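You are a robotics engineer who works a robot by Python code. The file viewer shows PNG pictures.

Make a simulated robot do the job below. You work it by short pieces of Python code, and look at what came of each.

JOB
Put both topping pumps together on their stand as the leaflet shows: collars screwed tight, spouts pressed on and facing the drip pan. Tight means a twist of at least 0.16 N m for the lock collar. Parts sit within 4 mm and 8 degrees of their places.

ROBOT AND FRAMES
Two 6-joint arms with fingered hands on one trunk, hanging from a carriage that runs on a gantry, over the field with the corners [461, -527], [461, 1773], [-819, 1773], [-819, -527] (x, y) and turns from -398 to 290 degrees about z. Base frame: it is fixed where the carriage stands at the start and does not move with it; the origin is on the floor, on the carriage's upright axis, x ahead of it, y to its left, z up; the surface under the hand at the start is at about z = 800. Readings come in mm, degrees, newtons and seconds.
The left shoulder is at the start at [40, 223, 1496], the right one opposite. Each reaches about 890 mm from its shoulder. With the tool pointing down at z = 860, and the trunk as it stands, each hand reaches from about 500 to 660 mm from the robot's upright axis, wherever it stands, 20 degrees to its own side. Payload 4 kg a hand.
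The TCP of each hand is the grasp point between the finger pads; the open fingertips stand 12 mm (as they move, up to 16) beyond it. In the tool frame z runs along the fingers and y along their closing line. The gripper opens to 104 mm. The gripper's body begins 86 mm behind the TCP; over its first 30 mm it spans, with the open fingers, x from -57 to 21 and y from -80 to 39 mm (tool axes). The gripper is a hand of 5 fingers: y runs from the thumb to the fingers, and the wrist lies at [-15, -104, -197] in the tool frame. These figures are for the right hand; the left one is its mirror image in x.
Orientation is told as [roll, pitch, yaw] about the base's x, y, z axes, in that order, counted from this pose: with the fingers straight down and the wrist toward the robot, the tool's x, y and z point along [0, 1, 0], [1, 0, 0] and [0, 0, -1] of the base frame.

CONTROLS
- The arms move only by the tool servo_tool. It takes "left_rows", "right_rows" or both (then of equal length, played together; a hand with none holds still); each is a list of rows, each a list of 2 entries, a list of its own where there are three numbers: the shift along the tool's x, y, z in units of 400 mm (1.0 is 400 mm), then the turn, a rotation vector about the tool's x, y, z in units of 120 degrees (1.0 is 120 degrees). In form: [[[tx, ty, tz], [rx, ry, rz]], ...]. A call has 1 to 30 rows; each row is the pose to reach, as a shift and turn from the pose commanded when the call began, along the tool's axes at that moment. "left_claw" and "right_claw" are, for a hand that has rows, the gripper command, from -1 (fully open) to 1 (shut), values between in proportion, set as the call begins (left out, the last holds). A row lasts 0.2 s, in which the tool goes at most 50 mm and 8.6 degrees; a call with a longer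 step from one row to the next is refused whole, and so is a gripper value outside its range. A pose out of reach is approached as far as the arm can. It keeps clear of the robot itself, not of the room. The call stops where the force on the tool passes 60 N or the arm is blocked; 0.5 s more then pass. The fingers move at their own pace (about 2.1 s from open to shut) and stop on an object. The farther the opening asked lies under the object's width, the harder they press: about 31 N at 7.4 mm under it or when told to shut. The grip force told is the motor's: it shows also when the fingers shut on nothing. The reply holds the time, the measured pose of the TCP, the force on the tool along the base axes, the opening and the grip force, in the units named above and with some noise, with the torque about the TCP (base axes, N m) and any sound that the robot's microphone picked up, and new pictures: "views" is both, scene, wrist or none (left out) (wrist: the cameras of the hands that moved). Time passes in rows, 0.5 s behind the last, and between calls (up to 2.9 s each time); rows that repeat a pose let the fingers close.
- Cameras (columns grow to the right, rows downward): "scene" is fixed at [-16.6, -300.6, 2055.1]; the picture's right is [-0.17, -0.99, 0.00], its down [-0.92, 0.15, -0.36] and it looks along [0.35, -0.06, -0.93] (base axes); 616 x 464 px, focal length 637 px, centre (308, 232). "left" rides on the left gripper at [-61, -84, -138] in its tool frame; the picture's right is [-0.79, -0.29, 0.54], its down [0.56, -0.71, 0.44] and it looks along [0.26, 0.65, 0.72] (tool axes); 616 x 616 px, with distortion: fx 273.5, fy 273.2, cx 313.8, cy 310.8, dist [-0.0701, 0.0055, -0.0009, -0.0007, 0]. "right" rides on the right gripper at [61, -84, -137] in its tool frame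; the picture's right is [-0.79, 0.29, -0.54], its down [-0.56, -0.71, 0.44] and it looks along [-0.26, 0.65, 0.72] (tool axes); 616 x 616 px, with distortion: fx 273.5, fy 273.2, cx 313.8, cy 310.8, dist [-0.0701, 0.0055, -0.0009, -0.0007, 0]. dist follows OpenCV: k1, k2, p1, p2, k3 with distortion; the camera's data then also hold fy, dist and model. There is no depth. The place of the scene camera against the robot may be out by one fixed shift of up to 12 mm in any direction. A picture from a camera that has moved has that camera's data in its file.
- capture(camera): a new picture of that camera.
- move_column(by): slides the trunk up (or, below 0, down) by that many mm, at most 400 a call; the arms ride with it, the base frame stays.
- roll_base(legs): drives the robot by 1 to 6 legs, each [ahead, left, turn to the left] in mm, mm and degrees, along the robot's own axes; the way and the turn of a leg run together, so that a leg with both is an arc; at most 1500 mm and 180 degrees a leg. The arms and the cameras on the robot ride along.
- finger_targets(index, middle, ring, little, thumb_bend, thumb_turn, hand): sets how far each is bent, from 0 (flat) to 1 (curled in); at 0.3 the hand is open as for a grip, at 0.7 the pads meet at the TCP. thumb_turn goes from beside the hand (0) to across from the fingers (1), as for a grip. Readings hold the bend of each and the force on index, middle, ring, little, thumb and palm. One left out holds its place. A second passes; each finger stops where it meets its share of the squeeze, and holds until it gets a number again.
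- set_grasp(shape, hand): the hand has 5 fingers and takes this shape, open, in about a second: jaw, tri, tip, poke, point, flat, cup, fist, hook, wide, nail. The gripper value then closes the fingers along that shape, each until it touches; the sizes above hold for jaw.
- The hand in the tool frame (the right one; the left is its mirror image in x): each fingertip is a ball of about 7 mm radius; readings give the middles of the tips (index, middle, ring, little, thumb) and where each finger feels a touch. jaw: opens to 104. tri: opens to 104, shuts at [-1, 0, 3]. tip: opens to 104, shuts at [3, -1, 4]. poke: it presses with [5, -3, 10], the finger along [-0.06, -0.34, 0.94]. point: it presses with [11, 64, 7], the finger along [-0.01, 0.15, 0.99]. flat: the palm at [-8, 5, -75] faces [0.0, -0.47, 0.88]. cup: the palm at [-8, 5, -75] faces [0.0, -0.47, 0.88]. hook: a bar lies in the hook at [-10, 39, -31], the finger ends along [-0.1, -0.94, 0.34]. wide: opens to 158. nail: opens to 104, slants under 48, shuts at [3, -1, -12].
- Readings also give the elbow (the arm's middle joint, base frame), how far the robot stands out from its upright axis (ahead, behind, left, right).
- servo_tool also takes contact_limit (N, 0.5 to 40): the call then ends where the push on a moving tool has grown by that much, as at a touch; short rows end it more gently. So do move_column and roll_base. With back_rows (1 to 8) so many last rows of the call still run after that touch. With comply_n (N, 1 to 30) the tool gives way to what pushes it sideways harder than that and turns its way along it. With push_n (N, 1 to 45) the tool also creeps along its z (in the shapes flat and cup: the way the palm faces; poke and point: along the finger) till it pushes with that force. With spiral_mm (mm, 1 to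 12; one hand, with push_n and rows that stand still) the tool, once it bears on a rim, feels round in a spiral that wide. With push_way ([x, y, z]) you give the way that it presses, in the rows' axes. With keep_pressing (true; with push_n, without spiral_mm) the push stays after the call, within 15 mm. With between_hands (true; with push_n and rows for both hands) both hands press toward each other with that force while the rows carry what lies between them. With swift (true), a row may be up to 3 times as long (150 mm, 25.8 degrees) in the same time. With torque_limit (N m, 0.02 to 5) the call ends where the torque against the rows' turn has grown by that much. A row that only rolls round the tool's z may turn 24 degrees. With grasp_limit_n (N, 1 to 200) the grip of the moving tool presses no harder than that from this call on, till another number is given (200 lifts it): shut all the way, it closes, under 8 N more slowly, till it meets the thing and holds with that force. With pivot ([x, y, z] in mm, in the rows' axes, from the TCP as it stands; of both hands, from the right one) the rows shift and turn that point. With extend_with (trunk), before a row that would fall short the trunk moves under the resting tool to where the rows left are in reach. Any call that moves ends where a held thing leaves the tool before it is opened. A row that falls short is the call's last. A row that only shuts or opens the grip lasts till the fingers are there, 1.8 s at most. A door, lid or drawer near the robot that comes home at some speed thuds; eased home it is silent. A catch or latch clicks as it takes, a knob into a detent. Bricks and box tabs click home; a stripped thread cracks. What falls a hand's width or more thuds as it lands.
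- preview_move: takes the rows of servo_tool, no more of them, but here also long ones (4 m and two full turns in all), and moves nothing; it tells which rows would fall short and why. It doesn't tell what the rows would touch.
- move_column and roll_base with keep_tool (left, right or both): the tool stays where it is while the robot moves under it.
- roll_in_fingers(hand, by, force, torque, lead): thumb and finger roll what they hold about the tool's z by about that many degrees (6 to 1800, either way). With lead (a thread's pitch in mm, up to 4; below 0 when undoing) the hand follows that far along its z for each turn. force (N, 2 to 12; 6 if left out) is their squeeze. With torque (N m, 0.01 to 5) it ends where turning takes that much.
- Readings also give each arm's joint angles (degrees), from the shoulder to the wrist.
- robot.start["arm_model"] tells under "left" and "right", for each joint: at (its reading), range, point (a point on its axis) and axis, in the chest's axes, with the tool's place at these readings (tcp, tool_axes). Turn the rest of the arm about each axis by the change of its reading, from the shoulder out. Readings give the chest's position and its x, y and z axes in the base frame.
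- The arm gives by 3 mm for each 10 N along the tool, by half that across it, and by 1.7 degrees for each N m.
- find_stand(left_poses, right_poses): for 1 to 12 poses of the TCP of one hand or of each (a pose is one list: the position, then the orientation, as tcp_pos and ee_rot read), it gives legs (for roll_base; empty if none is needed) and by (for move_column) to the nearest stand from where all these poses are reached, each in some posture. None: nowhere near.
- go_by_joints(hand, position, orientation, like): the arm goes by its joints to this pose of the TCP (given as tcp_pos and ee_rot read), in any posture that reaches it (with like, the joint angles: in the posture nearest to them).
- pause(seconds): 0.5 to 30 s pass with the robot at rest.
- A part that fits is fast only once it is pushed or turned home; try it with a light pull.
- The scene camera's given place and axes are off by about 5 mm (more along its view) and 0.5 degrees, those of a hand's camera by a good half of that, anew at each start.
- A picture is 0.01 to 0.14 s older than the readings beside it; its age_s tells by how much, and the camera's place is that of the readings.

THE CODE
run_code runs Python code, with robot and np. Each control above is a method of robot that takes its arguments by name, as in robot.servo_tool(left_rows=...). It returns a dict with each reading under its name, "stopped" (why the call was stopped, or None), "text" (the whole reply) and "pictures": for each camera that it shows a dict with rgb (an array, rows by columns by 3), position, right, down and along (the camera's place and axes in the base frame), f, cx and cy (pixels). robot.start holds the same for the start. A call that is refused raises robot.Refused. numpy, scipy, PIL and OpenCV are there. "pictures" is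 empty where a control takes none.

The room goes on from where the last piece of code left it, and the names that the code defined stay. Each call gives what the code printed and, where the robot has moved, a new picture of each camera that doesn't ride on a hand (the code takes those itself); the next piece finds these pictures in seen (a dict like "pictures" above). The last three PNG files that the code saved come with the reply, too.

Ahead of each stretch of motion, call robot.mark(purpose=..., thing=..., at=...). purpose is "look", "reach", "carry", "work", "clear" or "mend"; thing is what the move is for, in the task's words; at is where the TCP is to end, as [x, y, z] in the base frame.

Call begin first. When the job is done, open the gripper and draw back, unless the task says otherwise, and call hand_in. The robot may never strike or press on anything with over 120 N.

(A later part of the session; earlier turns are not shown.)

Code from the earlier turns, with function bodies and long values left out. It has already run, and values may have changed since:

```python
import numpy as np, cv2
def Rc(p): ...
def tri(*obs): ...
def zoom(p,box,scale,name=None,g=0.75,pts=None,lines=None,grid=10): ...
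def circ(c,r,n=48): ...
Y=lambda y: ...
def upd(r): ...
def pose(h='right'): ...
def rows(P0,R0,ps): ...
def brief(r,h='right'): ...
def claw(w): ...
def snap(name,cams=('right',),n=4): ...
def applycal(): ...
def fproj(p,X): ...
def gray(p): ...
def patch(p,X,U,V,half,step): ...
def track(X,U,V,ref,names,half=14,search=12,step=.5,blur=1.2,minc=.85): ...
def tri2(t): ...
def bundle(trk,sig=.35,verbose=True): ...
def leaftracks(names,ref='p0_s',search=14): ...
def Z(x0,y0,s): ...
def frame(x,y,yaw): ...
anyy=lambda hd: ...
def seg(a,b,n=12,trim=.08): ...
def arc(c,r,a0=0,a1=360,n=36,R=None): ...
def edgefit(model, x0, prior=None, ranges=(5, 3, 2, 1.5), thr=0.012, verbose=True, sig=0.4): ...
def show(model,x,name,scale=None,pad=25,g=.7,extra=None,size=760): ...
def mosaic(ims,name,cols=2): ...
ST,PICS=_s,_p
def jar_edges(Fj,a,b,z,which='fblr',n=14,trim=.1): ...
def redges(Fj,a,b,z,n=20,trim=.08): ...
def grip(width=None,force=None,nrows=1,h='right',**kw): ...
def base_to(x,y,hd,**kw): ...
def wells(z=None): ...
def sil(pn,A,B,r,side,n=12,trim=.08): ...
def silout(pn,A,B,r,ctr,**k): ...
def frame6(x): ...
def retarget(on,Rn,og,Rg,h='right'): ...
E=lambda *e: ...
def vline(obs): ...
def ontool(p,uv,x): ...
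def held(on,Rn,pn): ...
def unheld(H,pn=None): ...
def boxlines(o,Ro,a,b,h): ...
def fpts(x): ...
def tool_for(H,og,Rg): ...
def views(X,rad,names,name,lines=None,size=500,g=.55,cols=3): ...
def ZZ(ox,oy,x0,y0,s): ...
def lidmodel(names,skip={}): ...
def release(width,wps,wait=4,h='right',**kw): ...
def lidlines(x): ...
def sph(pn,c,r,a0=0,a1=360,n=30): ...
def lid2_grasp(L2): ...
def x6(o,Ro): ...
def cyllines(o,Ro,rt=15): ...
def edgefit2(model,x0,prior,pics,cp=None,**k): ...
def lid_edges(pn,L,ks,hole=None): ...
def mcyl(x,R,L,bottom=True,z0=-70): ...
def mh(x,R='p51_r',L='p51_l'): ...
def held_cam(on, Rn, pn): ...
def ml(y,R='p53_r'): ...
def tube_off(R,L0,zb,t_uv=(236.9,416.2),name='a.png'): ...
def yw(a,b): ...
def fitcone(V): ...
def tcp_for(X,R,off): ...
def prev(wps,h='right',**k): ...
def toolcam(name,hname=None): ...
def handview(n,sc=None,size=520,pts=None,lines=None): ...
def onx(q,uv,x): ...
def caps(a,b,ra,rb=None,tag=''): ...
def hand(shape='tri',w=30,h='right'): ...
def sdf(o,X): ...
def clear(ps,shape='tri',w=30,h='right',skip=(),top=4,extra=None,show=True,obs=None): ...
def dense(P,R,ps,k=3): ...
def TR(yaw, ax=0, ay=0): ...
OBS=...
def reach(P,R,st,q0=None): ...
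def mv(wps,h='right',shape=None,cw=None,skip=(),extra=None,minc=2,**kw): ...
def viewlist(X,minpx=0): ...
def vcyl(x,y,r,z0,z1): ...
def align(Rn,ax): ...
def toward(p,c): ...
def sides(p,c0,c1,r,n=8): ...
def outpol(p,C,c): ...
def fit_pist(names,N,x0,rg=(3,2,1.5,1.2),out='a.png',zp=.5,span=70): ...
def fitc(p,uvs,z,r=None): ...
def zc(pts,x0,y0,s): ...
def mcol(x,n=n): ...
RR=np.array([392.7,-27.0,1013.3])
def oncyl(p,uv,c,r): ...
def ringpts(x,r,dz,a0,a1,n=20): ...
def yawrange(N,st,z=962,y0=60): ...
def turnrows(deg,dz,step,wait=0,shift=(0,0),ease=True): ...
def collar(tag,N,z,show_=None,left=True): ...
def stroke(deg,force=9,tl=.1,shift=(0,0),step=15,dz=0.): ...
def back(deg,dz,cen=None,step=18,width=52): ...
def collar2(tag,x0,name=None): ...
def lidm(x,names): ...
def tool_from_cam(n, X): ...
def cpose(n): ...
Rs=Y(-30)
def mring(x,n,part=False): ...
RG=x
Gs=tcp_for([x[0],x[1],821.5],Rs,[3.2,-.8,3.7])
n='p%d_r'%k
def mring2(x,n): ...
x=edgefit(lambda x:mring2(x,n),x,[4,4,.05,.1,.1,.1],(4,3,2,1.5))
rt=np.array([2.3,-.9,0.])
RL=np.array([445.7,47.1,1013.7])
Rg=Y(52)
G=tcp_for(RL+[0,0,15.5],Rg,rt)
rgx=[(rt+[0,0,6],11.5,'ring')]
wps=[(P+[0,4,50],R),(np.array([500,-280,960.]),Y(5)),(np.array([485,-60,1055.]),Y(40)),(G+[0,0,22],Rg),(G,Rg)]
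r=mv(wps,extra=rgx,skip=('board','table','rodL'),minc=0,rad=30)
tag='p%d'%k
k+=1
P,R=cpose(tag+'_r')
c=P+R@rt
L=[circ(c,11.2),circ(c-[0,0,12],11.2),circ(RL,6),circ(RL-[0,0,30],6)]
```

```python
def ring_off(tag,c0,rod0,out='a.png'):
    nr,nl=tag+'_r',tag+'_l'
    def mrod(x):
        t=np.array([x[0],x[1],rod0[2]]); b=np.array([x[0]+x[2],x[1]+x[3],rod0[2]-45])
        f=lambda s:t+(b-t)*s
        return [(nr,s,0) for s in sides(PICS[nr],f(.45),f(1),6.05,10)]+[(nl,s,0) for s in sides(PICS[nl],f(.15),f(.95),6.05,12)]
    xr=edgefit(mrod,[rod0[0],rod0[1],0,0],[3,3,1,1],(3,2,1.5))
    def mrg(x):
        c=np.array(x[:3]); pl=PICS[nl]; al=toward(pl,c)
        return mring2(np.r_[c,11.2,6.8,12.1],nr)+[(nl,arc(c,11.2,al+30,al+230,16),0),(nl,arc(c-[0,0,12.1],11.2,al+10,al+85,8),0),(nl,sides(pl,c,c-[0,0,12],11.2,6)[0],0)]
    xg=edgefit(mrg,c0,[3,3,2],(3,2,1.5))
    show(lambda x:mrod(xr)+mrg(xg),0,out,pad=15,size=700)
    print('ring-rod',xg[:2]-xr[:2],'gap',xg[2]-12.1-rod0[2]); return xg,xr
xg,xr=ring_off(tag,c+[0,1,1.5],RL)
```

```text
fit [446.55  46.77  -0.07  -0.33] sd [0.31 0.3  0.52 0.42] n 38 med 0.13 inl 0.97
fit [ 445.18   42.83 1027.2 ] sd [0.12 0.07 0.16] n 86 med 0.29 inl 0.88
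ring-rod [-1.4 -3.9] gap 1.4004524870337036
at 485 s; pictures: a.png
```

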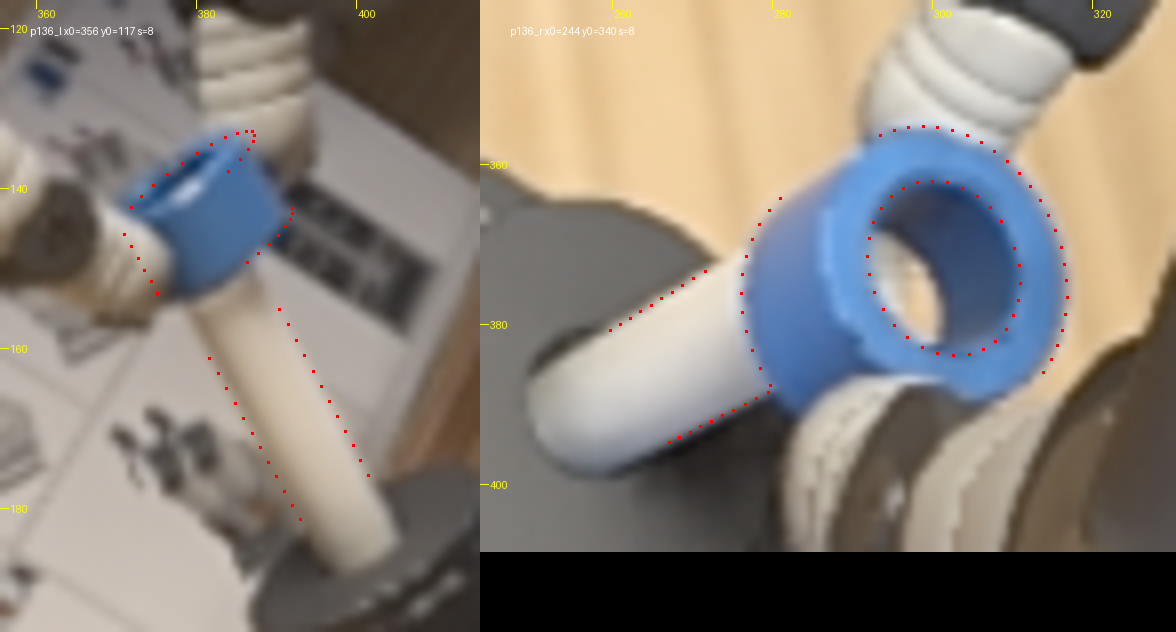

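```python
P,R=pose()
r=upd(robot.servo_tool(right_rows=rows(P,R,[(P+[.5,2.4,.3],R),(P+[.8,3.7,.3],R)]))); brief(r)
snap('p%d'%k,('right','left')); tag='p%d'%k; k+=1
P,R=cpose(tag+'_r'); c=P+R@rt
xg,xr=ring_off(tag,c+[-.8,.3,.8],RL)
cb=np.array([xg[0],xg[1],1013.7])
mosaic([zoom(PICS[tag+'_r'],(275,350,320,395),15,lines=[circ(cb,6),circ(xg-[0,0,12.1],6.8)]),zoom(PICS[tag+'_r'],(275,350,320,395),15)],'b.png')
```

```text
t=485.8 right pos [450.9, 48.6, 1028.9] rot [-0.3, -0.2, 51.6] F [-0.9, 0.8, -0.4] T [-0.01, 0.01, 0.01] w 16.7 g 6.9 ff [6.1, 0.0, 0.1, 0.1, 6.1, 0.0]
   right_touch : [[6.6, 9.7, 3.9], None, None, None, [0.8, -10.9, 2.7]]
   right joints allow a turn about the tool's z of : [10.0, -60.0]
fit [444.96  48.68   0.21   0.04] sd [0.31 0.28 0.52 0.4 ] n 37 med 0.08 inl 1.00
fit [ 447.56   49.09 1027.75] sd [0.12 0.07 0.16] n 87 med 0.25 inl 0.90
ring-rod [2.6 0.4] gap 1.9480624865117306
at 486 s; pictures: scene, a.png, b.png
```

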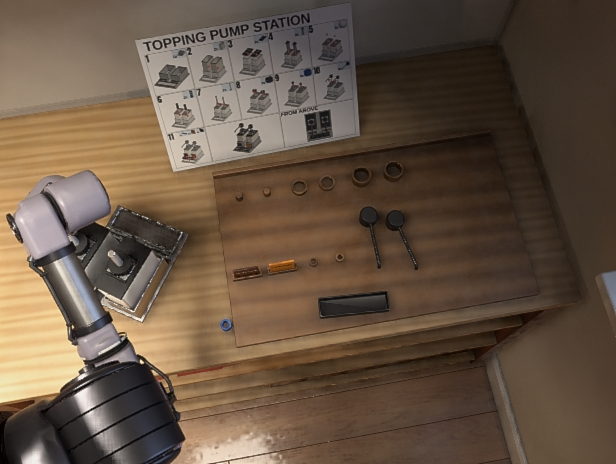

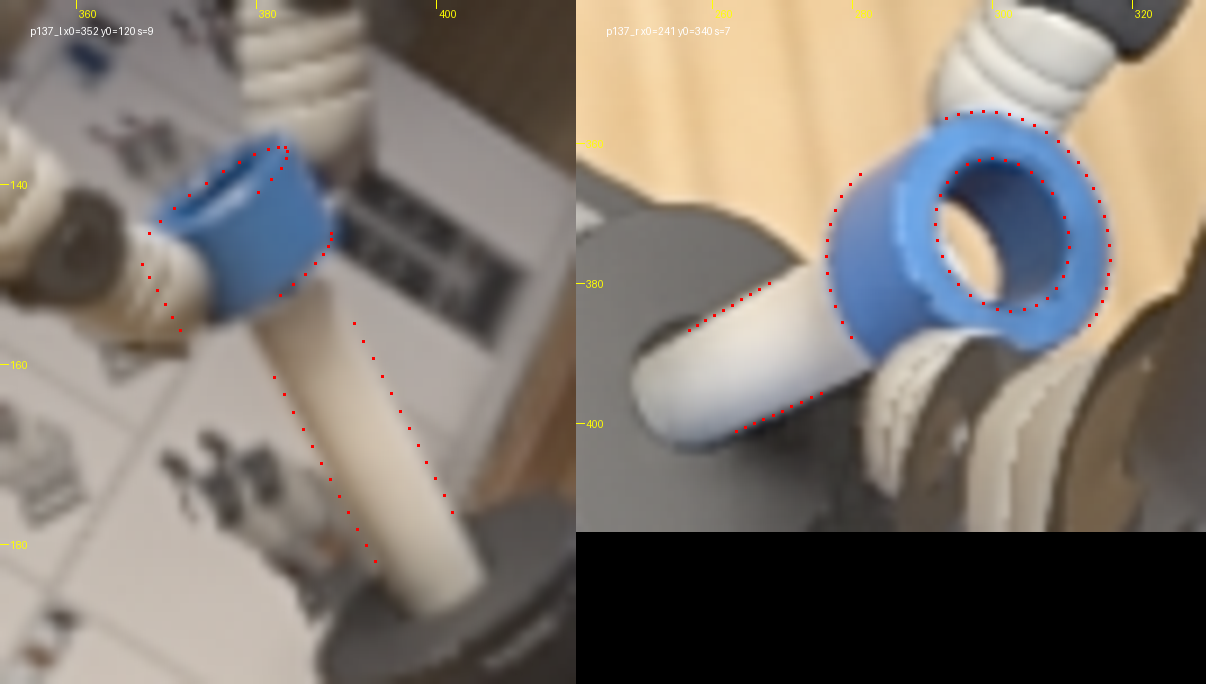

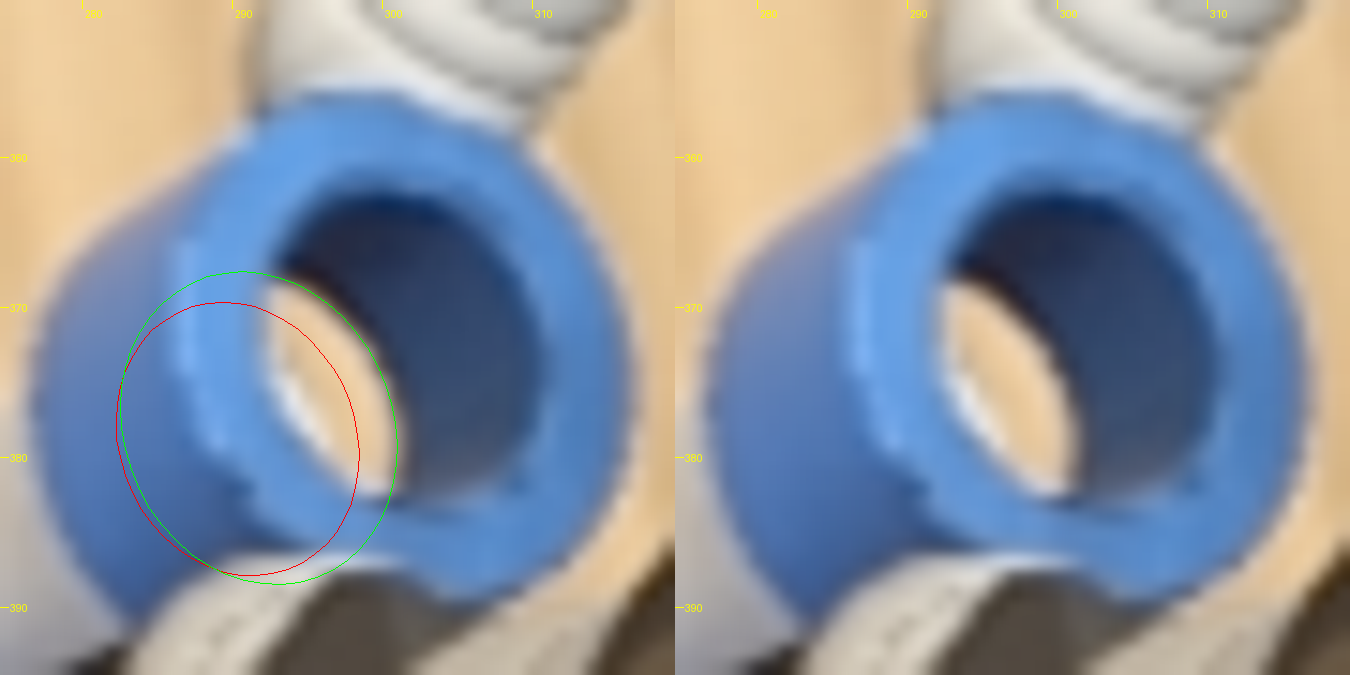

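```python
P,R=pose()
r=upd(robot.servo_tool(right_rows=rows(P,R,[(P+[-1.5,-.3,-.3],R),(P+[-2.2,-.5,-.7],R)]))); brief(r)
snap('p%d'%k,('right','left')); tag='p%d'%k; k+=1
P,R=cpose(tag+'_r'); c=P+R@rt
xg,xr=ring_off(tag,c+[-.8,.3,.8],RL)
cb=np.array([xg[0],xg[1],1013.7])
mosaic([zoom(PICS[tag+'_r'],(275,350,320,395),15,lines=[circ(cb,6),circ(xg-[0,0,12.1],6.8)]),zoom(PICS[tag+'_r'],(275,350,320,395),15)],'b.png')
```

```text
t=486.4 right pos [449.9, 48.0, 1028.4] rot [-0.3, -0.2, 51.6] F [-0.9, -0.5, 0.1] T [-0.01, 0.0, 0.02] w 16.3 g 6.7 ff [5.9, 0.0, 0.0, 0.0, 5.9, 0.0]
   right_touch : [[6.0, 8.8, 4.0], None, None, None, [0.6, -11.5, 3.1]]
   right joints allow a turn about the tool's z of : [10.0, -60.0]
fit [445.42  47.36   0.46   0.01] sd [0.34 0.29 0.55 0.41] n 38 med 0.14 inl 0.92
fit [ 445.56   47.63 1027.57] sd [0.11 0.06 0.14] n 92 med 0.25 inl 0.88
ring-rod [0.1 0.3] gap 1.7656414600545531
at 486 s; pictures: scene, a.png, b.png
```

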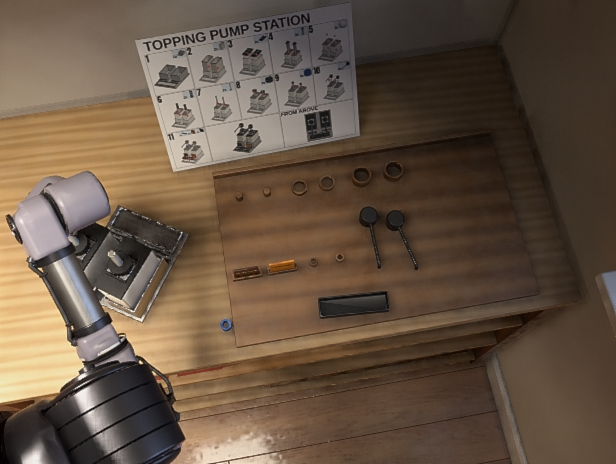

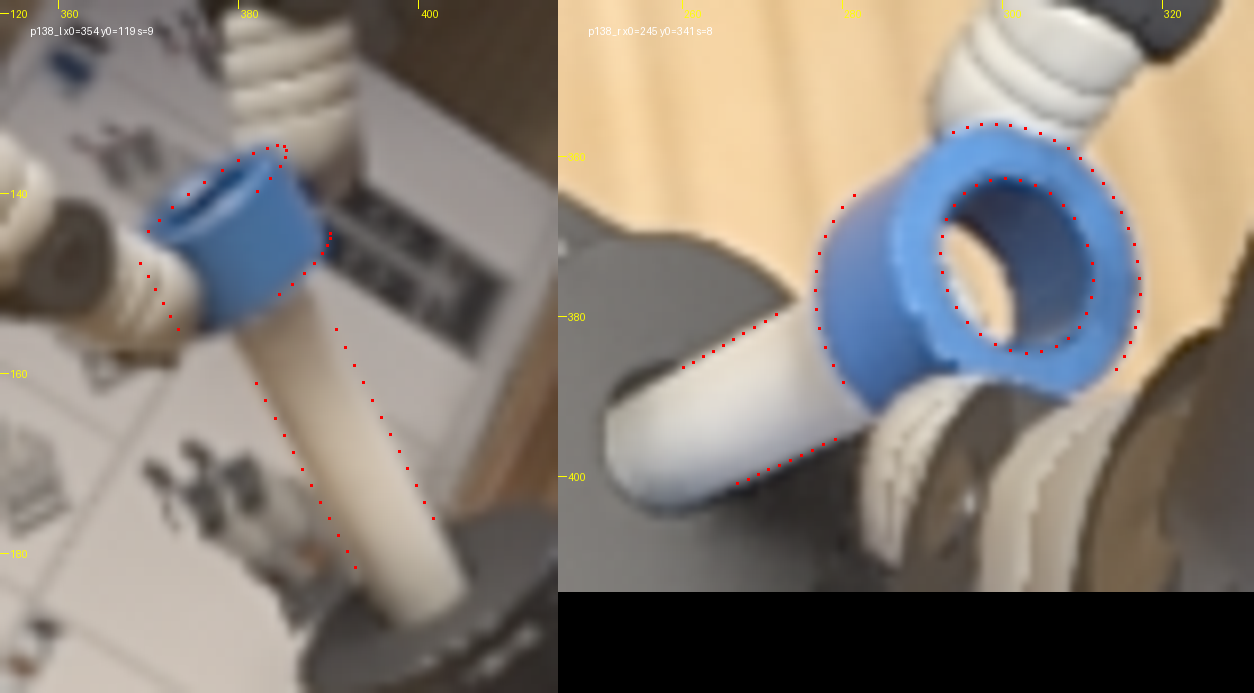

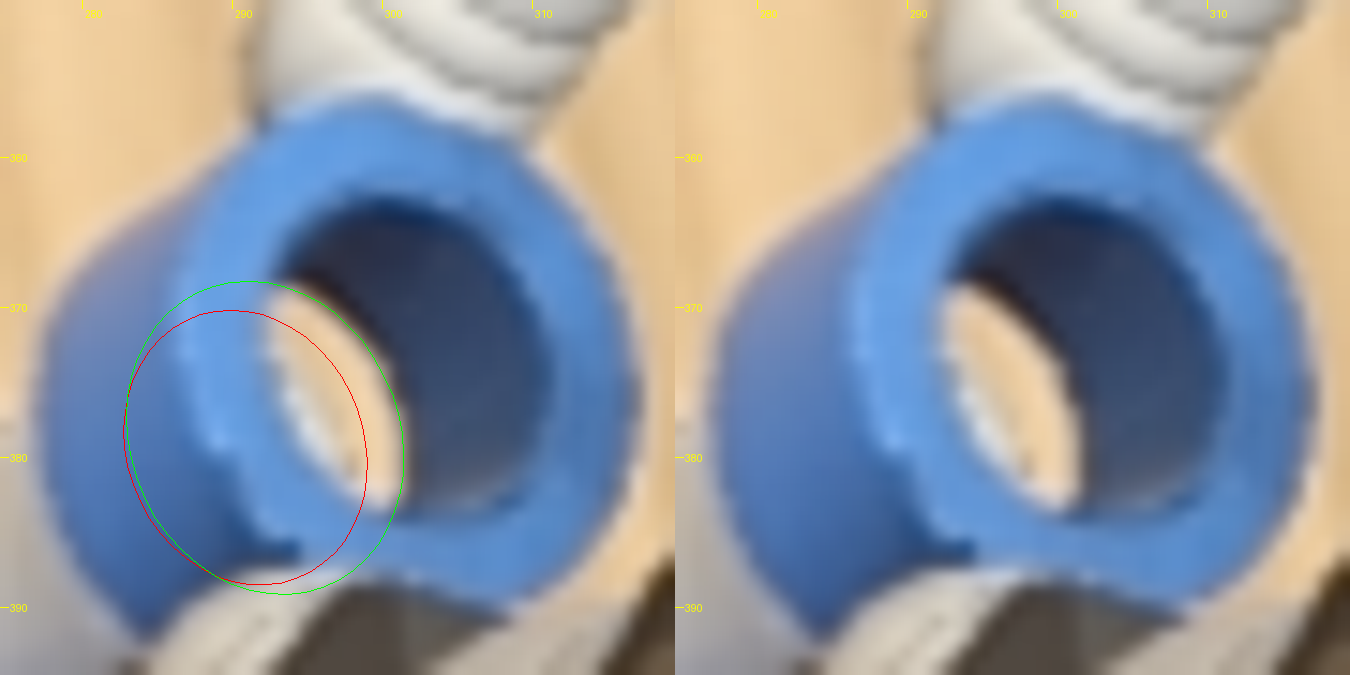

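```python
P,R=pose(); d=np.array([-.6,-.3,0])
ps=[(P+d+[0,0,-z],R) for z in (1,3,5,8,12,18,25,32,39,45,49,52)]
r=upd(robot.servo_tool(right_rows=rows(P,R,ps),contact_limit=2.5)); brief(r)
snap('p%d'%k,('right','left')); tag='p%d'%k; k+=1
mosaic([zoom(PICS[tag+'_r'],(230,305,380,445),5),zoom(PICS[tag+'_l'],(345,115,455,225),6.4)],'a.png'); print(cpose(tag+'_r')[0])
```

```text
t=489.9 right pos [448.4, 47.6, 977.9] rot [-0.3, -0.2, 51.6] F [-0.6, -0.4, 0.1] T [0.0, 0.01, 0.0] w 17.1 g 6.5 ff [6.7, 0.1, 0.0, 0.0, 6.8, 0.0]
   STOPPED: stopped in row 12 (right hand): the force on the tool changed by as much as was asked; the commanded pose now lies on the row's line, as far along as the tool got
   right_touch : [[6.7, 9.3, 3.6], None, None, None, [1.1, -10.7, 2.6]]
   right joints allow a turn about the tool's z of : [10.0, -70.0]
   stopped in row 12 (right hand) : the force on the tool changed by as much as was asked; the commanded pose now lies on the row's line, as far along as the tool got
[448.4  49.2 977.3]
at 490 s; pictures: scene, a.png
```

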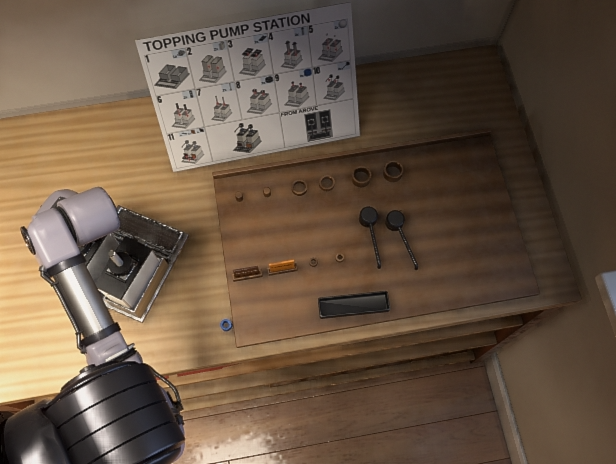

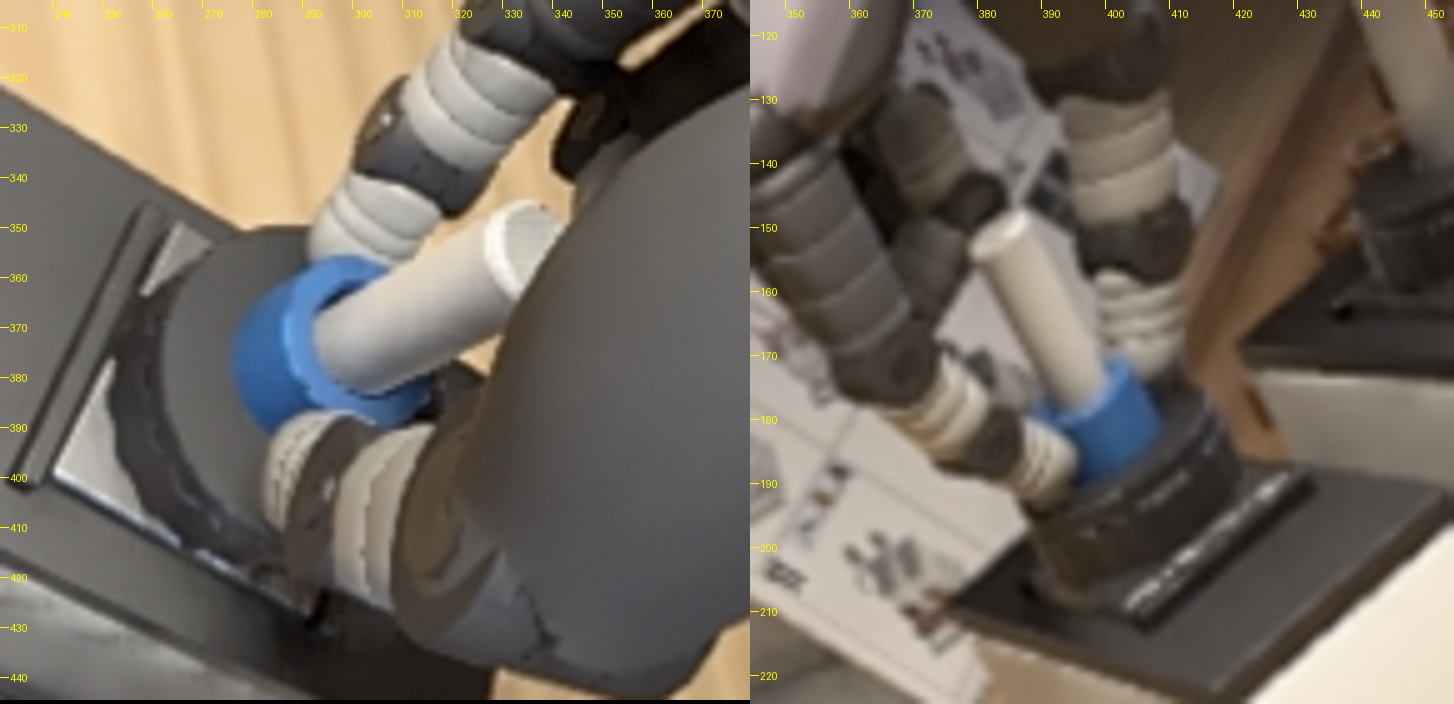

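```python
P,R=pose()
robot.mark(purpose='clear',thing='first blue ring',at=[float(P[0]),float(P[1]),1040.])
sh=R@np.array([-1.5,0,0])
r=release(34,[(P+sh+[0,0,20],R),(P+sh+[0,0,64],R)],wait=2,v=30)
snap('p%d'%k,('right','left')); tag='p%d'%k; k+=1
mosaic([zoom(PICS[tag+'_r'],(200,330,340,460),5),zoom(PICS[tag+'_l'],(345,115,455,225),6)],'a.png')
Rs=Y(-8); Gs=tcp_for([283,-187.8,810.3],Rs,[2.6,-.8,3.7]); print(Gs)
robot.mark(purpose='reach',thing='second blue ring',at=list(Gs))
r=mv([(np.array([405,-75,1045.]),Y(32)),(np.array([320,-165,945.]),Y(8)),(Gs+[0,0,38],Rs)])
snap('p%d'%k,('right','left')); n='p%d_r'%k; k+=1
x=edgefit(lambda x:mring(x,n),[283,-187.8,813.5,11.2,6.8,12.1],[4,4,.05,.1,.1,.1],(4,3,2,1.5)); RG=x
show(lambda x:mring(x,n),x,'b.png',pad=50,extra=[seg([240,-201,812.5],[330,-201,812.5],30)])
```

```text
chk right rows 6 err 0.0 margin (16, 4) qend [  7.6  -6.7 114.7  12.4 -90.2 -29.4] elbow ymin -85.0 xmax 103.0 zmin 1114.0
t=492.5 right pos [448.9, 47.5, 1043.5] rot [-0.4, -0.1, 51.6] F [-1.1, -0.1, 0.9] T [-0.01, 0.0, -0.01] w 34.3 g 0.1 ff [0.1, 0.1, 0.0, 0.0, 0.0, 0.0]
   right joints allow a turn about the tool's z of : [10.0, -60.0]
[ 283.4 -190.5  814. ]
chk right rows 12 err 0.0 margin (13, 4) qend [-37.3   8.2 105.7 -21.8 -38.8  48. ] elbow ymin -278.0 xmax 95.0 zmin 1109.0
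clear [(18.6, 'rodL', 'indextip', 2), (21.0, 'rodR', 'thumbtip', 6), (30.3, 'ring1', 'thumbtip', 35), (31.2, 'board', 'indextip', 35)]
t=495.4 right pos [283.9, -189.7, 850.6] rot [0.2, 0.2, -7.7] F [-0.3, -0.7, -0.8] T [0.01, 0.0, 0.02] w 34.3 g 0.0 ff [0.1, 0.0, 0.0, 0.0, 0.0, 0.1]
   right joints allow a turn about the tool's z of : [120.0, -170.0]
fit [ 283.49 -188.33  813.5    11.04    6.81   12.07] sd [0.06 0.06 0.05 0.05 0.06 0.1 ] n 74 med 0.13 inl 0.97
at 495 s; pictures: scene, a.png, b.png
```

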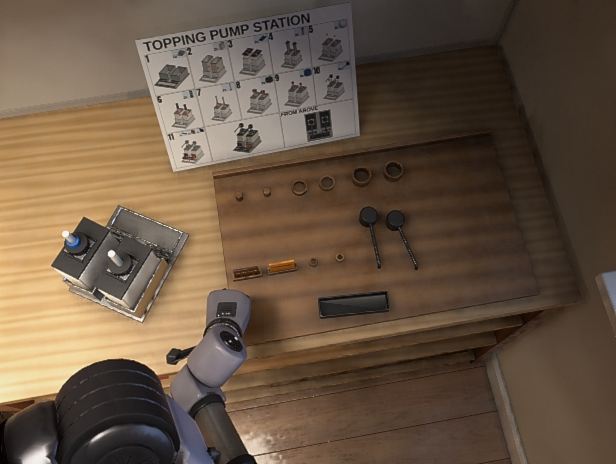

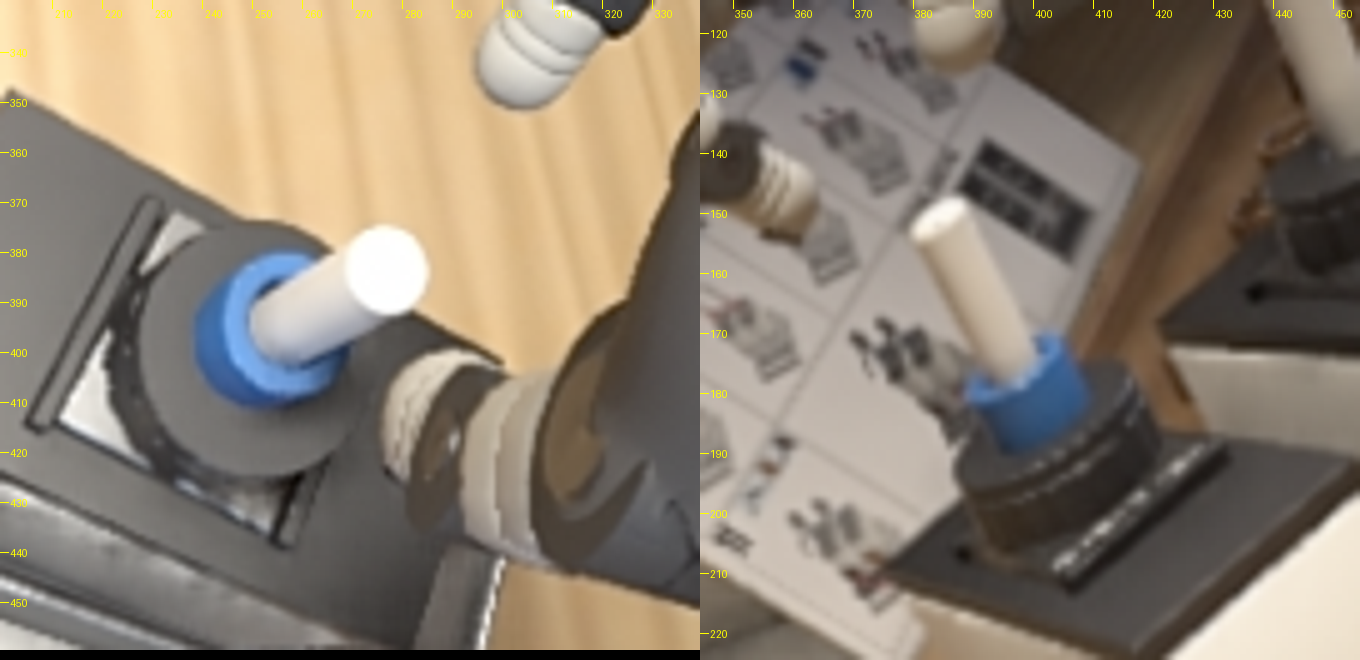

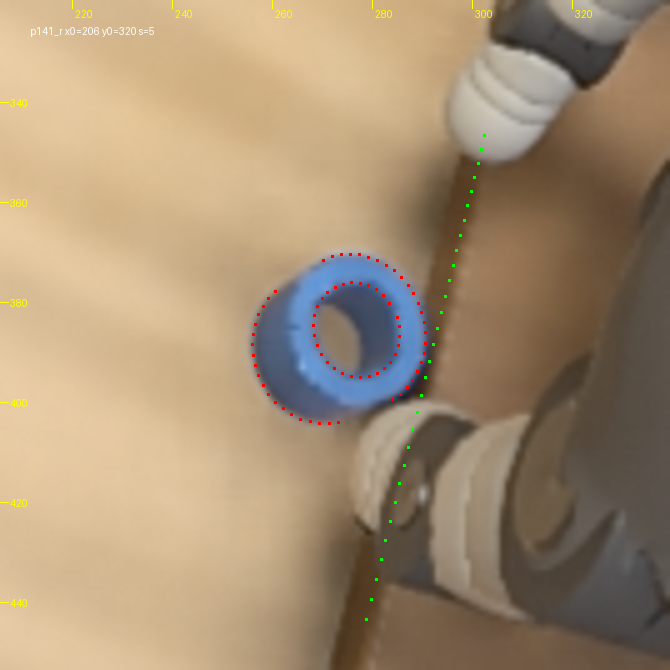

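```python
Gs=tcp_for([x[0],x[1],810.3],Rs,[2.4,-.8,3.7]); OBS['ring1']=('cyl',x[0],x[1],11,801,813.5)
r=mv([(Gs+[0,0,18],Rs),(Gs,Rs)],v=18,rad=8,minc=0); print(r['right_fingertips'])
snap('p%d'%k,('right',)); n='p%d_r'%k; k+=1
x=edgefit(lambda x:mring(x,n),RG,[4,4,.05,.1,.1,.1],(4,3,2,1.5)); print(tool_from_cam(n,x[:3]),cpose(n)[0])
show(lambda x:mring(x,n),x,'a.png',pad=50)
```

```text
chk right rows 4 err 0.0 margin (29, 0) qend [-34.4   7.4  96.2 -25.5 -32.5  51.7] elbow ymin -243.0 xmax -98.0 zmin 1154.0
clear [(1.3, 'table', 'indextip', 11), (5.3, 'ring1', 'thumbtip', 10), (6.1, 'board', 'thumbtip', 10), (38.9, 'labB', 'index', 9)]
t=496.6 right pos [283.7, -190.9, 813.4] rot [0.1, 0.2, -8.2] F [0.3, 1.2, 0.6] T [-0.01, -0.02, 0.0] w 34.3 g 0.1 ff [0.1, 0.0, 0.0, 0.0, 0.1, 0.1]
   right joints allow a turn about the tool's z of : [140.0, -200.0]
[[8.1, 23.7, 4.2], [-9.4, -4.2, -47.5], [-25.8, -6.9, -55.6], [-42.0, -10.0, -62.0], [0.2, -24.6, 2.8]]
fit [ 283.4  -186.79  813.5    11.08    6.68   12.06] sd [0.06 0.06 0.05 0.04 0.05 0.09] n 74 med 0.13 inl 0.96
[ 3.6 -0.7 -0.1] [ 283.6 -190.5  813.4]
at 497 s; pictures: scene, a.png
```

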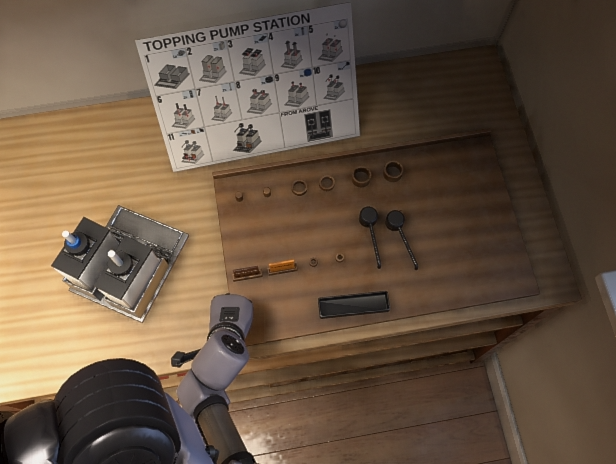

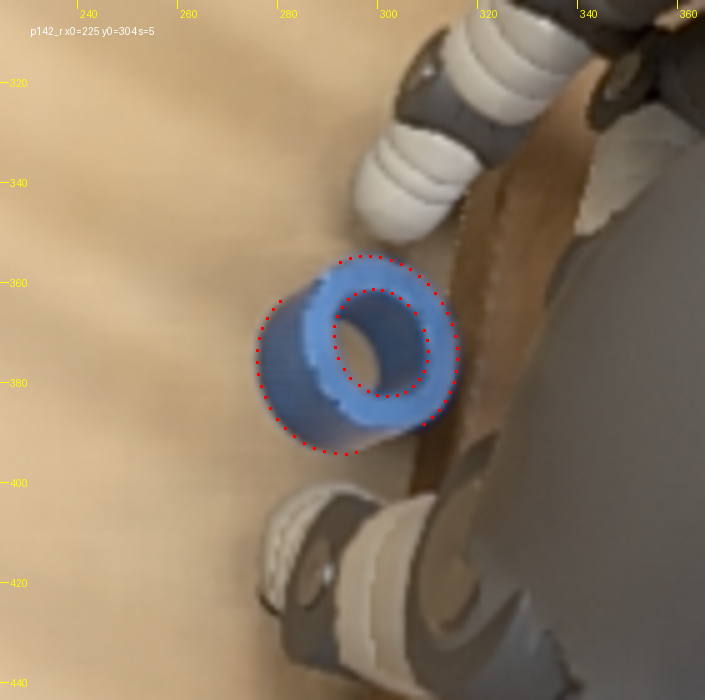

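```python
r=upd(robot.servo_tool(right_rows=[[[.6/400,0,0],[0,0,0]]]*6,right_claw=1.0,grasp_limit_n=7)); brief(r); print(r['right_fingertips'])
snap('p%d'%k,('right',)); n='p%d_r'%k; k+=1
x=edgefit(lambda x:mring2(x,n),x,[4,4,.05,.1,.1,.1],(4,3,2,1.5)); rt=tool_from_cam(n,x[:3]); print(rt,cpose(n)[0])
show(lambda x:mring2(x,n),x,'a.png',pad=50)
print(tri((PICS['p132_r'],[278,385.5]),(PICS['p132_l'],[440.5,101])))
zoom(PICS['p141_l'],(420,85,490,165),9,'b.png',pts=[RR])
```

```text
t=498.7 right pos [284.6, -191.9, 815.3] rot [0.1, 0.2, -8.2] F [0.0, 0.3, 0.5] T [0.01, 0.01, -0.01] w 16.4 g 7.0 ff [6.3, 0.1, 0.0, 0.0, 6.3, 0.1]
   left_mean force : [-0.01, 0.05, 0.11]
   right_mean force : [-0.26, -0.04, -0.04]
   right_touch : [[5.7, 9.5, 3.8], None, None, None, [-0.7, -11.7, 2.5]]
   right joints allow a turn about the tool's z of : [140.0, -200.0]
[[6.5, 13.0, 3.9], [-9.8, -2.8, -57.1], [-27.0, -5.6, -65.1], [-42.3, -9.0, -68.7], [-0.4, -16.7, 3.1]]
fit [ 282.55 -189.37  813.5    11.21    6.72   12.09] sd [0.07 0.06 0.05 0.05 0.05 0.09] n 64 med 0.19 inl 0.94
[ 1.4 -1.5  0.9] [ 283.8 -190.9  814.4]
(array([ 391.1,  -28.8, 1013.1]), [0.26, 0.15])
at 499 s; pictures: scene, a.png, b.png
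```

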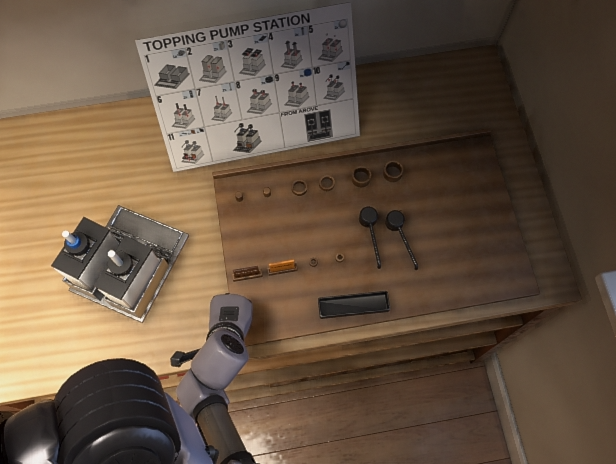

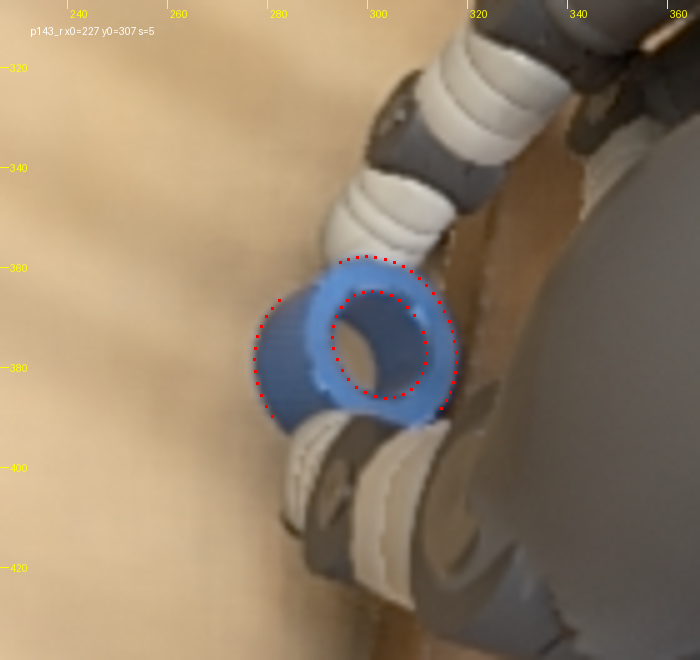

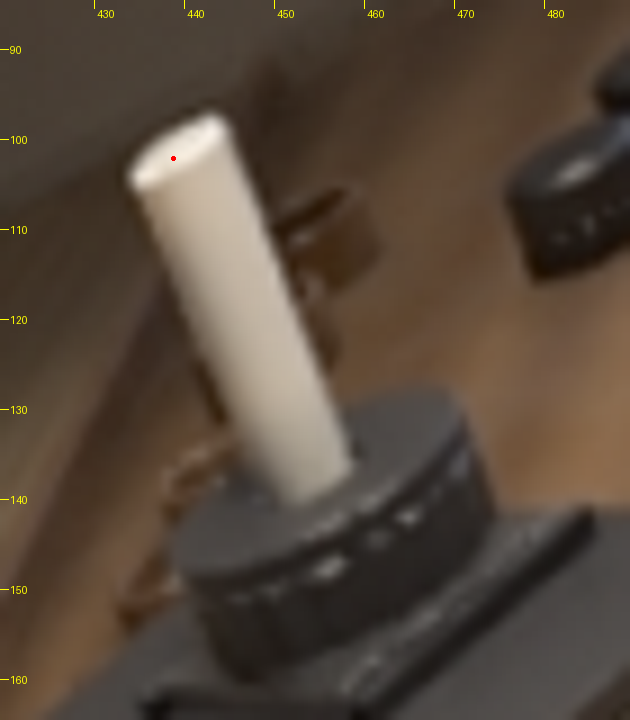

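```python
ls=[m for m in PICS if m.endswith('_l') and int(m[1:-2])>=66]
LP=np.mean([PICS[m]['position'] for m in ls],0); U,_,Vt=np.linalg.svd(np.mean([Rc(PICS[m]) for m in ls],0)); LM=U@Vt
print(np.std([PICS[m]['position'] for m in ls],0))
def fixleft(n):
    p=PICS[n]; p['position']=LP.copy(); p['right'],p['down'],p['along']=LM
for m in ls: fixleft(m)
P,R=pose(); rt=np.array([1.9,-1.5,0.4]); del OBS['ring1']
RR=np.array([391.8,-28.,1013.2])
Rg=Y(36); G=tcp_for(RR+[0,0,15.5],Rg,rt); print(G)
wps=[(P+[0,3,50],R),(np.array([315,-150,960.]),Y(8)),(np.array([360,-80,1052.]),Y(26)),(G+[0,0,22],Rg),(G,Rg)]
robot.mark(purpose='carry',thing='second blue ring',at=list(G+[0,0,-52]))
r=mv(wps,extra=rgx,skip=('board','table','rodR'),minc=0,rad=30); print(r['right_fingertips'])
snap('p%d'%k,('right','left')); tag='p%d'%k; k+=1; fixleft(tag+'_l')
P,R=cpose(tag+'_r'); c=P+R@rt; print(c-RR)
xg,xr=ring_off(tag,c,RR)
cb=np.array([xg[0],xg[1],RR[2]])
mosaic([zoom(PICS[tag+'_r'],(255,350,320,405),11,lines=[circ(cb,6),circ(xg-[0,0,12.1],6.8),circ(cb-[0,0,25],6)]),zoom(PICS[tag+'_r'],(275,350,320,395),14)],'b.png')
```

```text
[0.1 0.1 0.1]
[ 394.1  -28.7 1029.1]
chk right rows 11 err 0.0 margin (7, 7) qend [ -8.2  -0.7 128.1   9.3 -84.2 -14.6] elbow ymin -257.0 xmax 31.0 zmin 1108.0
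clear [(46.0, 'labB', 'index', 0), (47.1, 'neckR', 'ring', 32), (54.1, 'rodL', 'index', 32), (71.6, 'jarR', 'ring', 32)]
t=501.4 right pos [394.1, -26.1, 1025.9] rot [-0.4, -0.1, 36.3] F [-0.6, 0.3, 0.3] T [-0.03, 0.0, -0.01] w 16.3 g 6.7 ff [6.2, 0.0, 0.0, 0.0, 6.2, 0.0]
   right_touch : [[5.7, 8.9, 4.1], None, None, None, [-0.1, -12.0, 2.9]]
   right joints allow a turn about the tool's z of : [10.0, -80.0]
[[6.5, 13.0, 3.9], [-10.1, -2.2, -58.9], [-26.8, -4.5, -64.9], [-42.9, -8.1, -70.1], [-0.4, -16.7, 3.1]]
[-0.2  2.5 11.8]
fit [391.29 -26.5    0.41  -0.25] sd [0.28 0.3  0.45 0.41] n 44 med 0.13 inl 1.00
fit [ 391.94  -25.8  1024.33] sd [0.11 0.06 0.14] n 87 med 0.24 inl 0.82
ring-rod [0.6 0.7] gap -0.9672941047555241
at 501 s; pictures: scene, a.png, b.png
```

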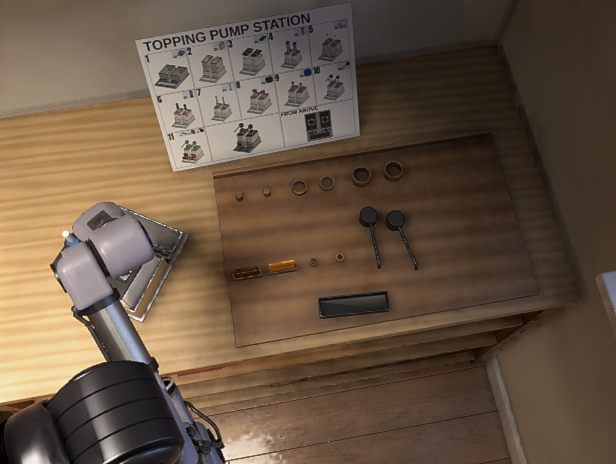

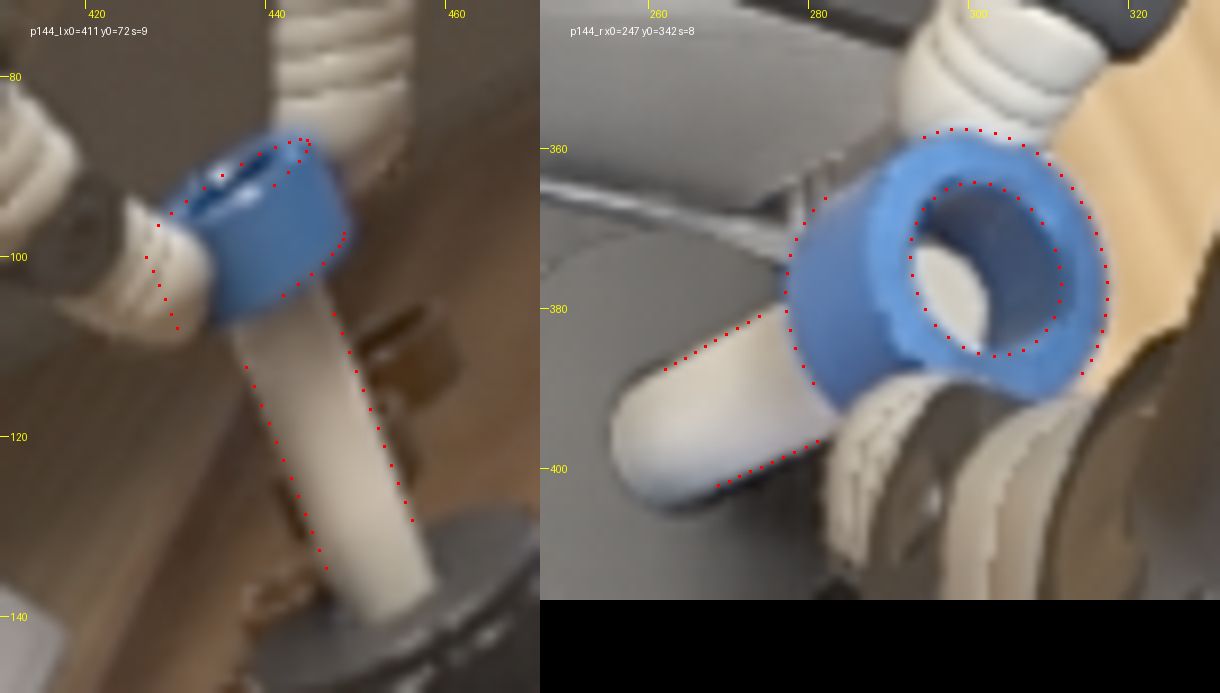

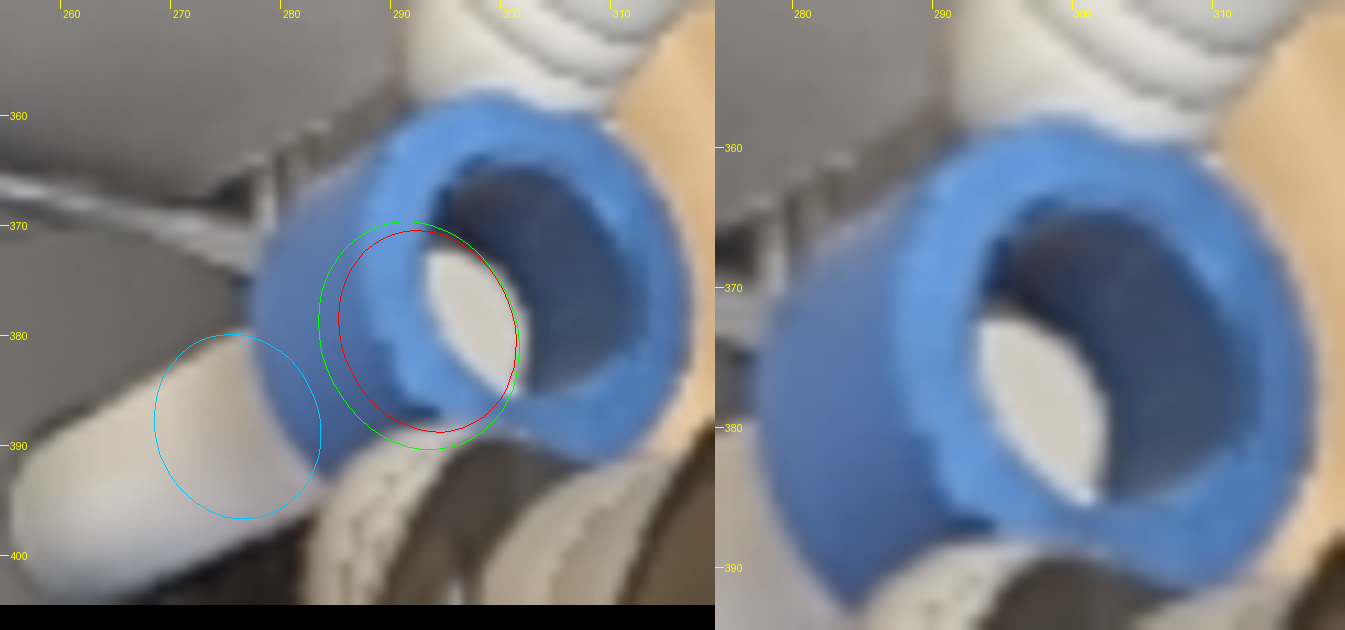

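```python
P,R=pose(); d=np.array([-.2,-.5,0])
ps=[(P+d+[0,0,-z],R) for z in (1.5,4,8,13,19,26,33,40,45,48,51)]
r=upd(robot.servo_tool(right_rows=rows(P,R,ps),contact_limit=2.5)); brief(r)
snap('p%d'%k,('right','left','scene')); tag='p%d'%k; k+=1
mosaic([zoom(PICS[tag+'_r'],(230,305,380,445),5),zoom(PICS[tag+'_l'],(400,70,510,180),6.4)],'a.png'); print(cpose(tag+'_r')[0])
print(viewlist([455,-513,830])[:12])
views([420,-535,828],85,['p49_r','p92_r','p133_r','p99_r','p20_r',tag+'_s'],'b.png',size=620)
```

```text
t=504.6 right pos [393.5, -27.2, 978.1] rot [-0.4, -0.1, 36.2] F [-0.9, 0.3, 1.7] T [0.04, -0.04, 0.01] w 17.1 g 6.0 ff [5.2, 0.5, 0.0, 0.1, 5.2, 0.0]
   STOPPED: stopped in row 11 (right hand): the force on the tool changed by as much as was asked; the commanded pose now lies on the row's line, as far along as the tool got
   right_touch : [[6.0, 8.6, 4.7], [-3.4, 0.4, -36.1], None, None, [0.2, -11.9, 3.0]]
   right joints allow a turn about the tool's z of : [20.0, -90.0]
   stopped in row 11 (right hand) : the force on the tool changed by as much as was asked; the commanded pose now lies on the row's line, as far along as the tool got
[392.6 -26.9 978. ]
[(0.72, 'p101_r'), (0.72, 'p135_r'), (0.73, 'p100_r'), (0.73, 'p134_r'), (0.81, 'p4_r'), (0.81, 'p5_r'), (0.82, 'p6_r'), (0.83, 'p133_r'), (0.83, 'p99_r'), (0.95, 'p93_r'), (0.95, 'p94_r'), (1.06, 'p92_r')]
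at 505 s; pictures: scene, a.png, b.png
```

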